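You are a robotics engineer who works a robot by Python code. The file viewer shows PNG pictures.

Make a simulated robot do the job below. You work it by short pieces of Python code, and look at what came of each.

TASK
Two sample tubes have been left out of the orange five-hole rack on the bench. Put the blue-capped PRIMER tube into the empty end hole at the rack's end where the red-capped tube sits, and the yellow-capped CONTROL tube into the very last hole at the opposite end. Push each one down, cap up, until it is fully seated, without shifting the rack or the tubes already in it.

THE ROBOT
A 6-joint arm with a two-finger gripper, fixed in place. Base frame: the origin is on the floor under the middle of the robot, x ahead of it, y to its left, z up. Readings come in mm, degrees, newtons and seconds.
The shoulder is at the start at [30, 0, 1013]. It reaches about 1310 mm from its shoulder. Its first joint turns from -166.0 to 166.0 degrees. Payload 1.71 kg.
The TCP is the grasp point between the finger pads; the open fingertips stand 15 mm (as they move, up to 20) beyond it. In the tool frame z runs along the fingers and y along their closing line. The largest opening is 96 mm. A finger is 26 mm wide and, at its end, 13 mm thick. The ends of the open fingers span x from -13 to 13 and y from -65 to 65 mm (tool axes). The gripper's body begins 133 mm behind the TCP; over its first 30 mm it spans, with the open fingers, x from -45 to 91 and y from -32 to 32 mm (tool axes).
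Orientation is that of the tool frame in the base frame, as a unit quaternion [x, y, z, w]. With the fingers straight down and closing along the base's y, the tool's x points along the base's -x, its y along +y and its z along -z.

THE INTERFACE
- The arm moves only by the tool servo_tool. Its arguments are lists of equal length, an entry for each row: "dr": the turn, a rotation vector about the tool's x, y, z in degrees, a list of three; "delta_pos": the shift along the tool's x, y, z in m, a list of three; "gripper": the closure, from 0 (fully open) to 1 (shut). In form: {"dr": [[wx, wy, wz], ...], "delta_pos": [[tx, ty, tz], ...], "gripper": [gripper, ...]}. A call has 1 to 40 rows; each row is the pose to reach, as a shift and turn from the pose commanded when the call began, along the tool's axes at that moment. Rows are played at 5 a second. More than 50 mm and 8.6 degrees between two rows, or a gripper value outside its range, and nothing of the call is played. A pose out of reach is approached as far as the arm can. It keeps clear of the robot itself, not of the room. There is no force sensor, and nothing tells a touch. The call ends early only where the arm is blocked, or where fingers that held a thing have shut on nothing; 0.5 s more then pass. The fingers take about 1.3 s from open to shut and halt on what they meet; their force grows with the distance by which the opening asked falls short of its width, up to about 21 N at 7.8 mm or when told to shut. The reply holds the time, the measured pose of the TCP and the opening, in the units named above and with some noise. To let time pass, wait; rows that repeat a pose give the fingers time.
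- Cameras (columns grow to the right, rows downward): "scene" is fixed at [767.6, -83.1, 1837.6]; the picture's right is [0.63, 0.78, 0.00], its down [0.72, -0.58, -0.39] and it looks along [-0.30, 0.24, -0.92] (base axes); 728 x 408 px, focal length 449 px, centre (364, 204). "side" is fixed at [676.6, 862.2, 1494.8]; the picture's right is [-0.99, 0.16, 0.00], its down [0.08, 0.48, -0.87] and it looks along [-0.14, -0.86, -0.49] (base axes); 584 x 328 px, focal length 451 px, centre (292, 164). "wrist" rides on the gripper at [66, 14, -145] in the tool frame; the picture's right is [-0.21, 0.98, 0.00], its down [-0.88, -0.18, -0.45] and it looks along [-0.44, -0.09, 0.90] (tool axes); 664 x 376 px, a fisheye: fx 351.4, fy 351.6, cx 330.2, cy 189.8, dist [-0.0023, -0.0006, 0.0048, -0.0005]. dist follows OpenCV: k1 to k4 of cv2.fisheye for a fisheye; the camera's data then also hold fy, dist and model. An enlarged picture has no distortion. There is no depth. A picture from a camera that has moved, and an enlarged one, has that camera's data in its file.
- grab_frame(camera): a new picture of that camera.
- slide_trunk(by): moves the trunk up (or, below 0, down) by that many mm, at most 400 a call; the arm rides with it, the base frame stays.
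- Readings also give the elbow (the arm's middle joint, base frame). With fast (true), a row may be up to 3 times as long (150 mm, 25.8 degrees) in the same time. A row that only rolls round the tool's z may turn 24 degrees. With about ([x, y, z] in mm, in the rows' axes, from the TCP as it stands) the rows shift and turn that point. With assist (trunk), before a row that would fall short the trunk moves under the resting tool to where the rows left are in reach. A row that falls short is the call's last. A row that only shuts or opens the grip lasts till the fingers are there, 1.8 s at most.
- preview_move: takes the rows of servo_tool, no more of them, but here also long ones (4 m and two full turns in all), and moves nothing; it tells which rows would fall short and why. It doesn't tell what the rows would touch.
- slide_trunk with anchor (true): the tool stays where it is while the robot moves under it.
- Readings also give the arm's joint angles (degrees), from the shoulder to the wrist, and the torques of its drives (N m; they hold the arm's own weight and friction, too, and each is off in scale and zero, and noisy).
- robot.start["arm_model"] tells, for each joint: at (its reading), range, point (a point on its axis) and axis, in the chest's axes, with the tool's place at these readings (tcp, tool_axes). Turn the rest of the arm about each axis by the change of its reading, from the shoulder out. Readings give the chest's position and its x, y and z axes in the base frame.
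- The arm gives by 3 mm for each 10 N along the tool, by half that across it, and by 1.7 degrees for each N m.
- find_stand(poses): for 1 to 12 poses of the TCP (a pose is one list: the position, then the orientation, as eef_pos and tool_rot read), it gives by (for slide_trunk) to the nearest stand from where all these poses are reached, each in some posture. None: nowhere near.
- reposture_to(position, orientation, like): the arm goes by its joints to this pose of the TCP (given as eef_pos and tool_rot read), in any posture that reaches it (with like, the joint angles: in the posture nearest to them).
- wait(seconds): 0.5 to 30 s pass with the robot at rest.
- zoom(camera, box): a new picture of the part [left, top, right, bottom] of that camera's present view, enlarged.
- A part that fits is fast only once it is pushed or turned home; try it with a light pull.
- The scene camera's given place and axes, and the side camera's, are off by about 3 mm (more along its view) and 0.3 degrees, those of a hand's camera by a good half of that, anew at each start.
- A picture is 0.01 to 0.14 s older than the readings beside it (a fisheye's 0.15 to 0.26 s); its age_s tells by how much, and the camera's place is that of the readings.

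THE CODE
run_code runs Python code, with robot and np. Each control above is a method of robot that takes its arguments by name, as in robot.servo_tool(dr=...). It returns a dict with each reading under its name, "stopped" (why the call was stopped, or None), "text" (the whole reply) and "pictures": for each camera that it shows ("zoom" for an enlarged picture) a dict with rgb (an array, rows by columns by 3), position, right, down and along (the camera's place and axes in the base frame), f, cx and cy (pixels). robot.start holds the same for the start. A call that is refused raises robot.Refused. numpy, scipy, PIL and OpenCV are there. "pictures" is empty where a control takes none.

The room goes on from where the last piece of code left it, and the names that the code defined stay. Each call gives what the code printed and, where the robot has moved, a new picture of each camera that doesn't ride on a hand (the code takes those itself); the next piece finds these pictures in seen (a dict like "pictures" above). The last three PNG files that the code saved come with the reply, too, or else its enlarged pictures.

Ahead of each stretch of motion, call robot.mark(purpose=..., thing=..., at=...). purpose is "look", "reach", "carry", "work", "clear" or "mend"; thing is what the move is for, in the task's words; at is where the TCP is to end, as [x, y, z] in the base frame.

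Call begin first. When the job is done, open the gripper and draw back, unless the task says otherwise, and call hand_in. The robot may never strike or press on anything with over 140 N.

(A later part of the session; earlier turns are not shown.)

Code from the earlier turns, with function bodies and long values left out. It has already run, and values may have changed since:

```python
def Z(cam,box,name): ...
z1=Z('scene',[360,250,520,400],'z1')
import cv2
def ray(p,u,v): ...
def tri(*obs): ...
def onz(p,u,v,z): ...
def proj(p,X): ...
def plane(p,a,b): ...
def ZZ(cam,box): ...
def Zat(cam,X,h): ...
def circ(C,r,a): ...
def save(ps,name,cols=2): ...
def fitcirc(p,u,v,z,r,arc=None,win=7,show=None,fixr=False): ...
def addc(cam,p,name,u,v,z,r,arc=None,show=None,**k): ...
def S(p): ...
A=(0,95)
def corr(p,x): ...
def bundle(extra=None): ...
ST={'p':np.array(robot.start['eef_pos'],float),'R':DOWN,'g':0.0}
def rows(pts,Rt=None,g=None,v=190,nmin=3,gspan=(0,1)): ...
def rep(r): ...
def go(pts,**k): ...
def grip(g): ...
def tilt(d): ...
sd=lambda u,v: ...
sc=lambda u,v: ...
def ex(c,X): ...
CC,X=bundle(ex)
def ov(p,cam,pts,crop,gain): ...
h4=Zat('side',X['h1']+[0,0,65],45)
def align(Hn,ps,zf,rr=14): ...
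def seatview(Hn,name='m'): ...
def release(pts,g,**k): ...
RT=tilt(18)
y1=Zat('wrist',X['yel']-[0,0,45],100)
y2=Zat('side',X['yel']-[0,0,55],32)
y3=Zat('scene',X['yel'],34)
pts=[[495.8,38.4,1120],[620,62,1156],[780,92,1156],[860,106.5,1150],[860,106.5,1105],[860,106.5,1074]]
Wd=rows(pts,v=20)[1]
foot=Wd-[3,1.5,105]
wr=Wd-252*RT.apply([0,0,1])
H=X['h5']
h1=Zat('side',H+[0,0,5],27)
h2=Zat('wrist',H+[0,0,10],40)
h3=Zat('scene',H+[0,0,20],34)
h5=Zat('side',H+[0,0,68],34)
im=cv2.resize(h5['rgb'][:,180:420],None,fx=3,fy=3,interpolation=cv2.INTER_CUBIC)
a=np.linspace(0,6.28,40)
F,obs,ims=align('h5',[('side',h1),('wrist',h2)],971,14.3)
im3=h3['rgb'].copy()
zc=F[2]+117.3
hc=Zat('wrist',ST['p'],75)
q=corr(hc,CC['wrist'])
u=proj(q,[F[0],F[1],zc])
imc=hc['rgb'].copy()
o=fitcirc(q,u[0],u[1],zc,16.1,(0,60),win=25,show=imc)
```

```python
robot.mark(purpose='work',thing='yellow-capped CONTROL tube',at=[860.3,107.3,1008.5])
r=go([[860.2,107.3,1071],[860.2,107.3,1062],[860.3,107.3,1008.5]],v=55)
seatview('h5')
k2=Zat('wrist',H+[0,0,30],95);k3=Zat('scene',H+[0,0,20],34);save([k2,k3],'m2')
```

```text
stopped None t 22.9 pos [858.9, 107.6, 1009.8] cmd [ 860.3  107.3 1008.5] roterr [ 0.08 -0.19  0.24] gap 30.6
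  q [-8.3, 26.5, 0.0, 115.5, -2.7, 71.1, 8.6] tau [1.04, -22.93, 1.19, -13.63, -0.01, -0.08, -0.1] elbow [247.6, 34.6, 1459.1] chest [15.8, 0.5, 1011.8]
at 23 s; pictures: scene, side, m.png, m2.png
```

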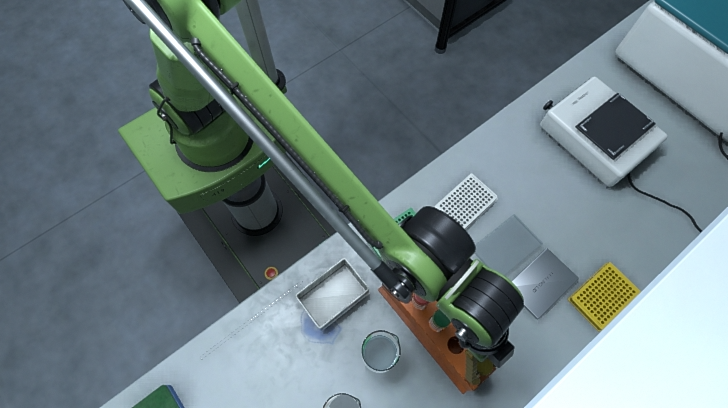

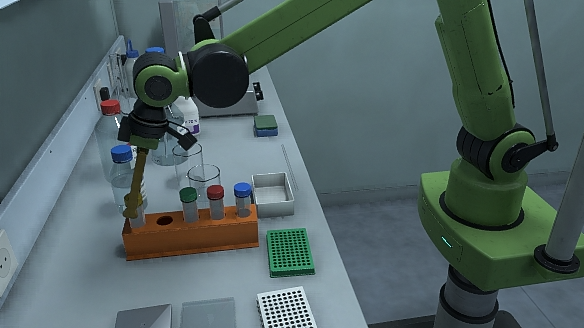

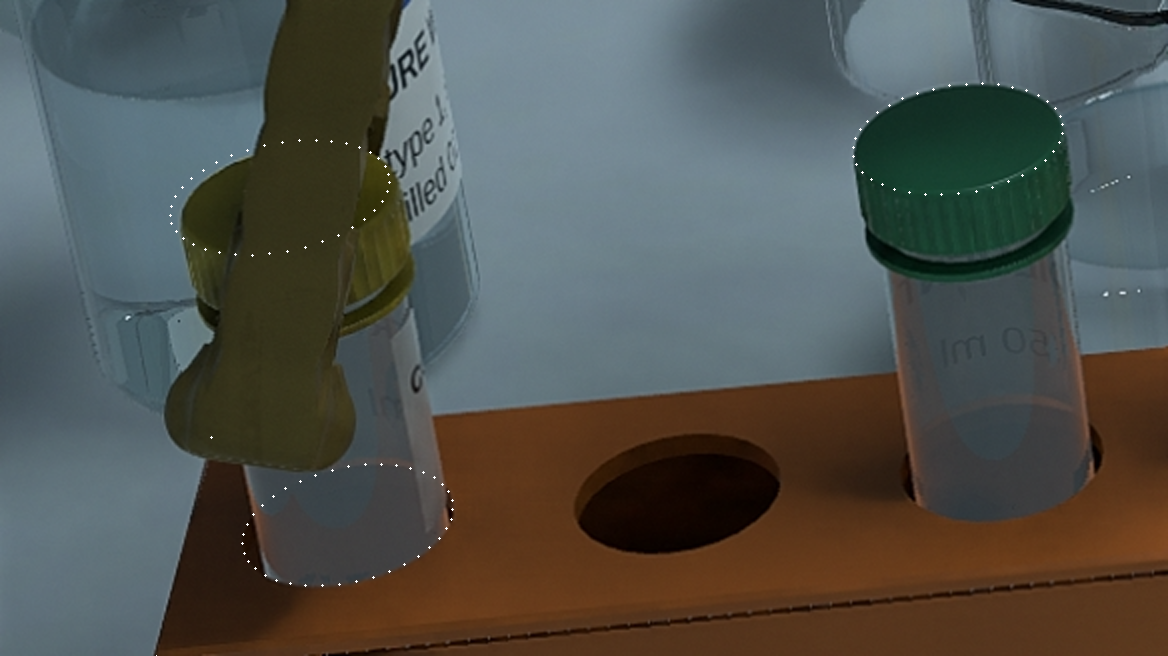

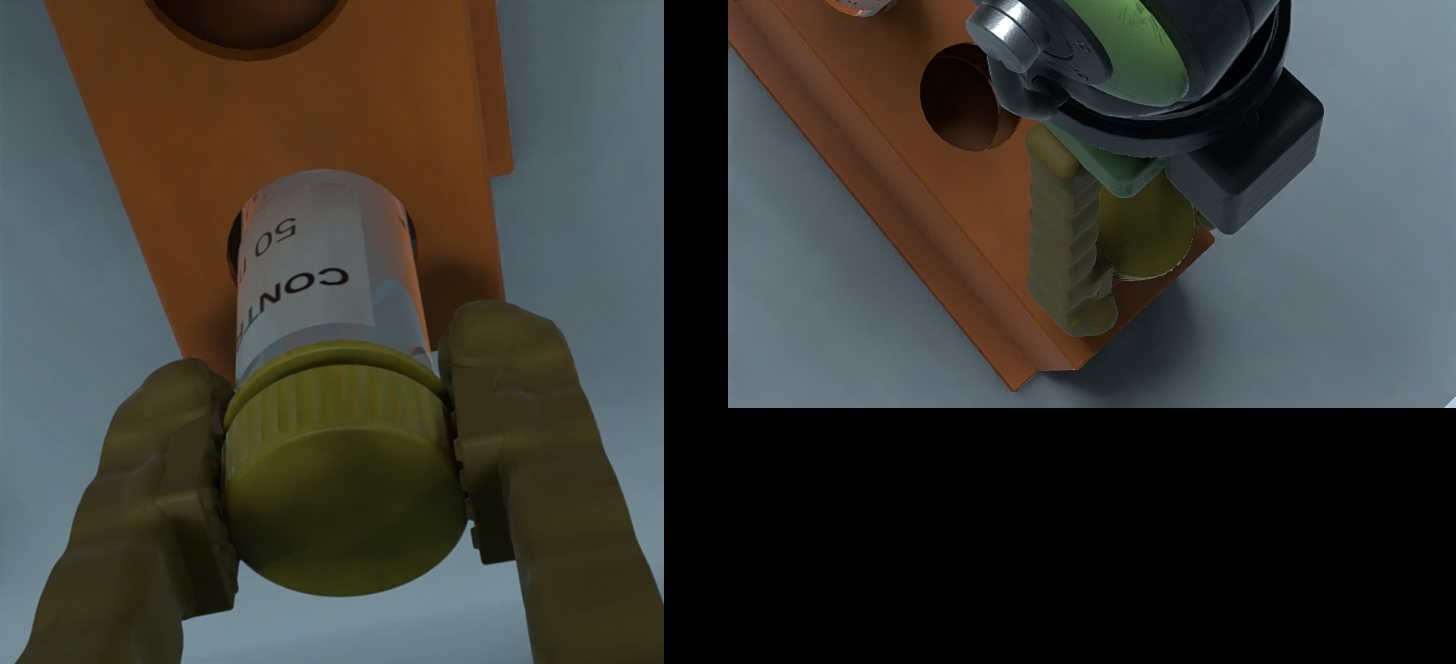

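```python
robot.mark(purpose='clear',thing='yellow-capped CONTROL tube',at=[785,107,1150])
ST['g']=0.38
a,W,Rt,g=rows([[845,107.3,1090],[785,107,1150]],g=0.0,v=190)
a={'dr':[[0,0,0]]+a['dr'],'delta_pos':[[0,0,0]]+a['delta_pos'],'gripper':[0.38]+a['gripper']}
r=robot.servo_tool(**a);ST.update(p=W[-1].copy(),g=g);rep(r)
for n,C in(('blue',X['h1']),('red',X['red']),('green',X['green']),('yellow',X['h5'])):
    C=np.array([C[0],C[1],X['red'][2]]);obs=[]
    for cam,h in(('side',27),('scene',34)):
        q=corr(Zat(cam,C,h),CC[cam]);u=proj(q,C);uv,c,rr,e=fitcirc(q,u[0],u[1],C[2],16.2,A,win=7,fixr=True);obs.append((q,*uv));print(n,cam,(c-C).round(2),e)
    P,e=tri(*obs);print('  ',n,(P-C).round(1),e)
q=corr(Zat('side',X['h4'],27),CC['side']);u=proj(q,X['h4']);print('rack h4',fitcirc(q,u[0],u[1],X['h4'][2],16.3)[1]-X['h4'])
save([ZZ('side',[110,170,280,270]),ZZ('scene',[360,250,520,400]),robot.grab_frame(camera='wrist')['pictures']['wrist']],'m')
```

```text
stopped None t 25.6 pos [785.8, 106.4, 1148.3] cmd [ 785.  107. 1150.] roterr [0.1  0.28 0.13] gap 95.2
  q [-9.2, 13.3, 0.0, 102.4, -2.9, 71.6, 9.5] tau [0.34, -18.32, 1.07, -16.09, 0.01, -0.2, -0.07] elbow [143.0, 18.6, 1498.8] chest [16.0, 0.5, 1011.7]
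blue side [-0.27  0.38 -0.  ] 0.11
blue scene [-0.24  0.06 -0.  ] 0.05
   blue [-0.3  0.1 -0.2] [0.0, 0.0]
red side [-0.17  0.17 -0.  ] 0.11
red scene [-0.03 -0.38 -0.  ] 0.06
   red [-0.1 -0.4 -0.3] [0.0, 0.0]
green side [-0.01  0.31 -0.  ] 0.11
green scene [-0.08 -0.64 -0.  ] 0.18
   green [ 0.  -0.5 -0.5] [0.1, 0.1]
yellow side [-0.65  1.2  -0.  ] 0.1
yellow scene [-0.69  0.26 -0.  ] 0.07
   yellow [-0.5  0.4 -0.5] [0.1, 0.1]
rack h4 [ 0.02177403 -0.01238933 -0.00162052]
at 26 s; pictures: scene, side, m.png
```

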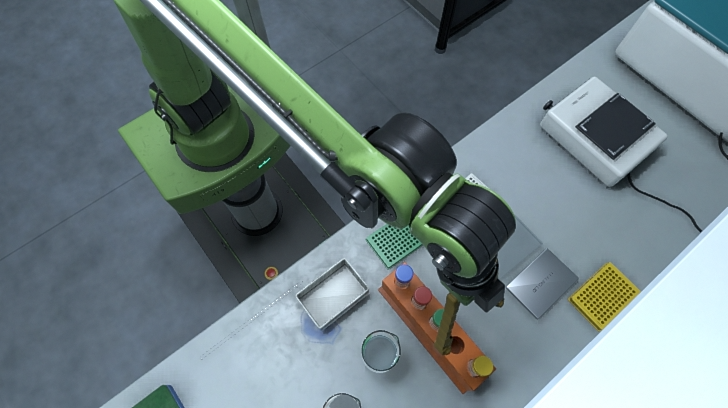

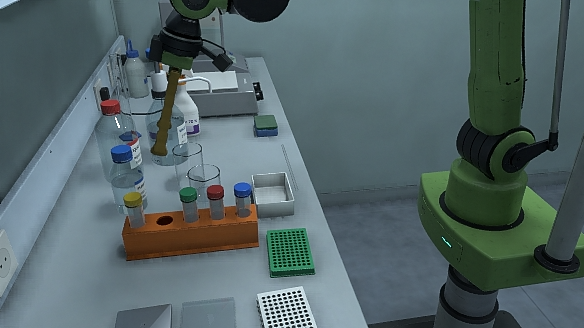

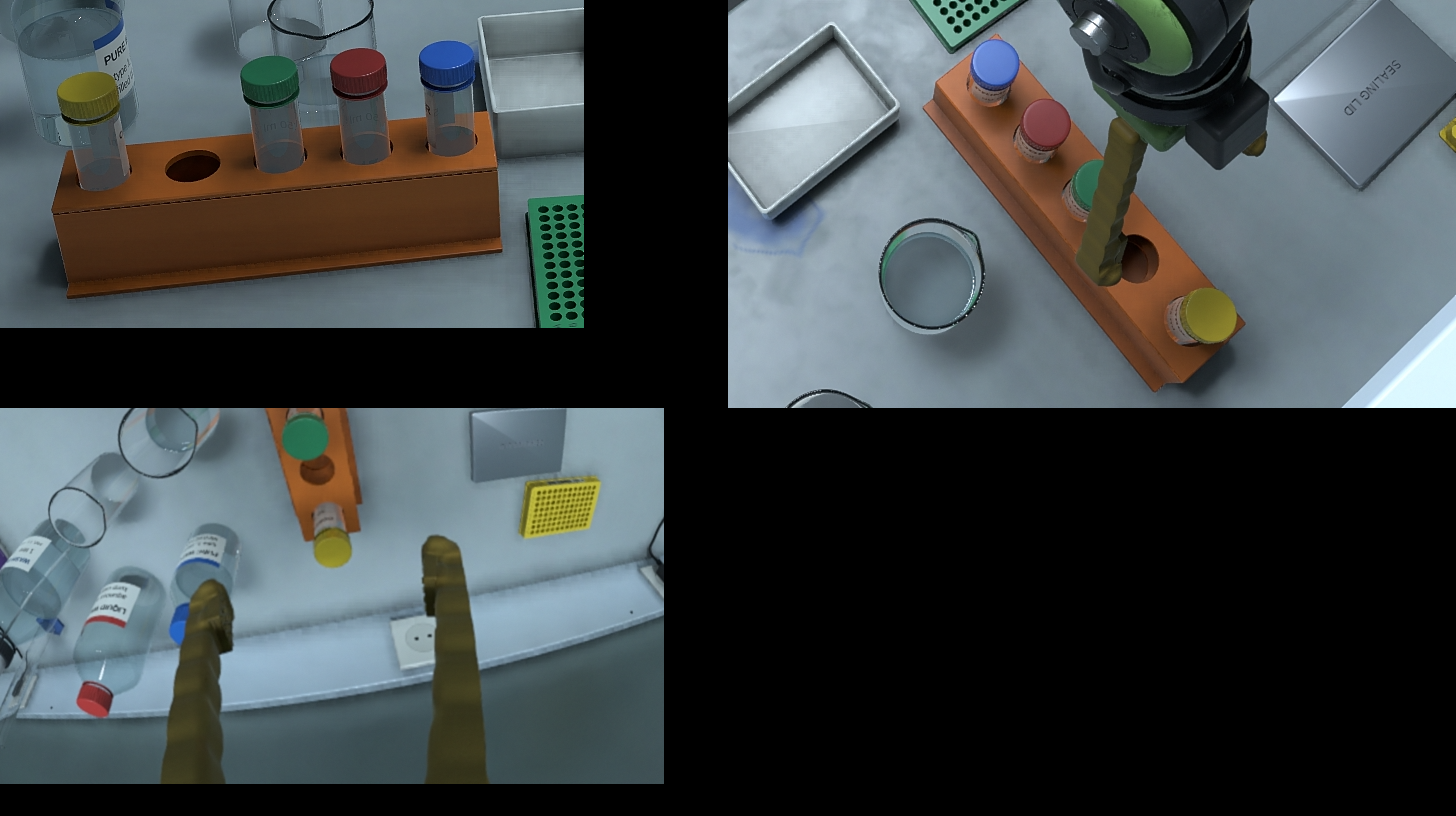

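Request:
hand_in()

```text
Handed in.
```

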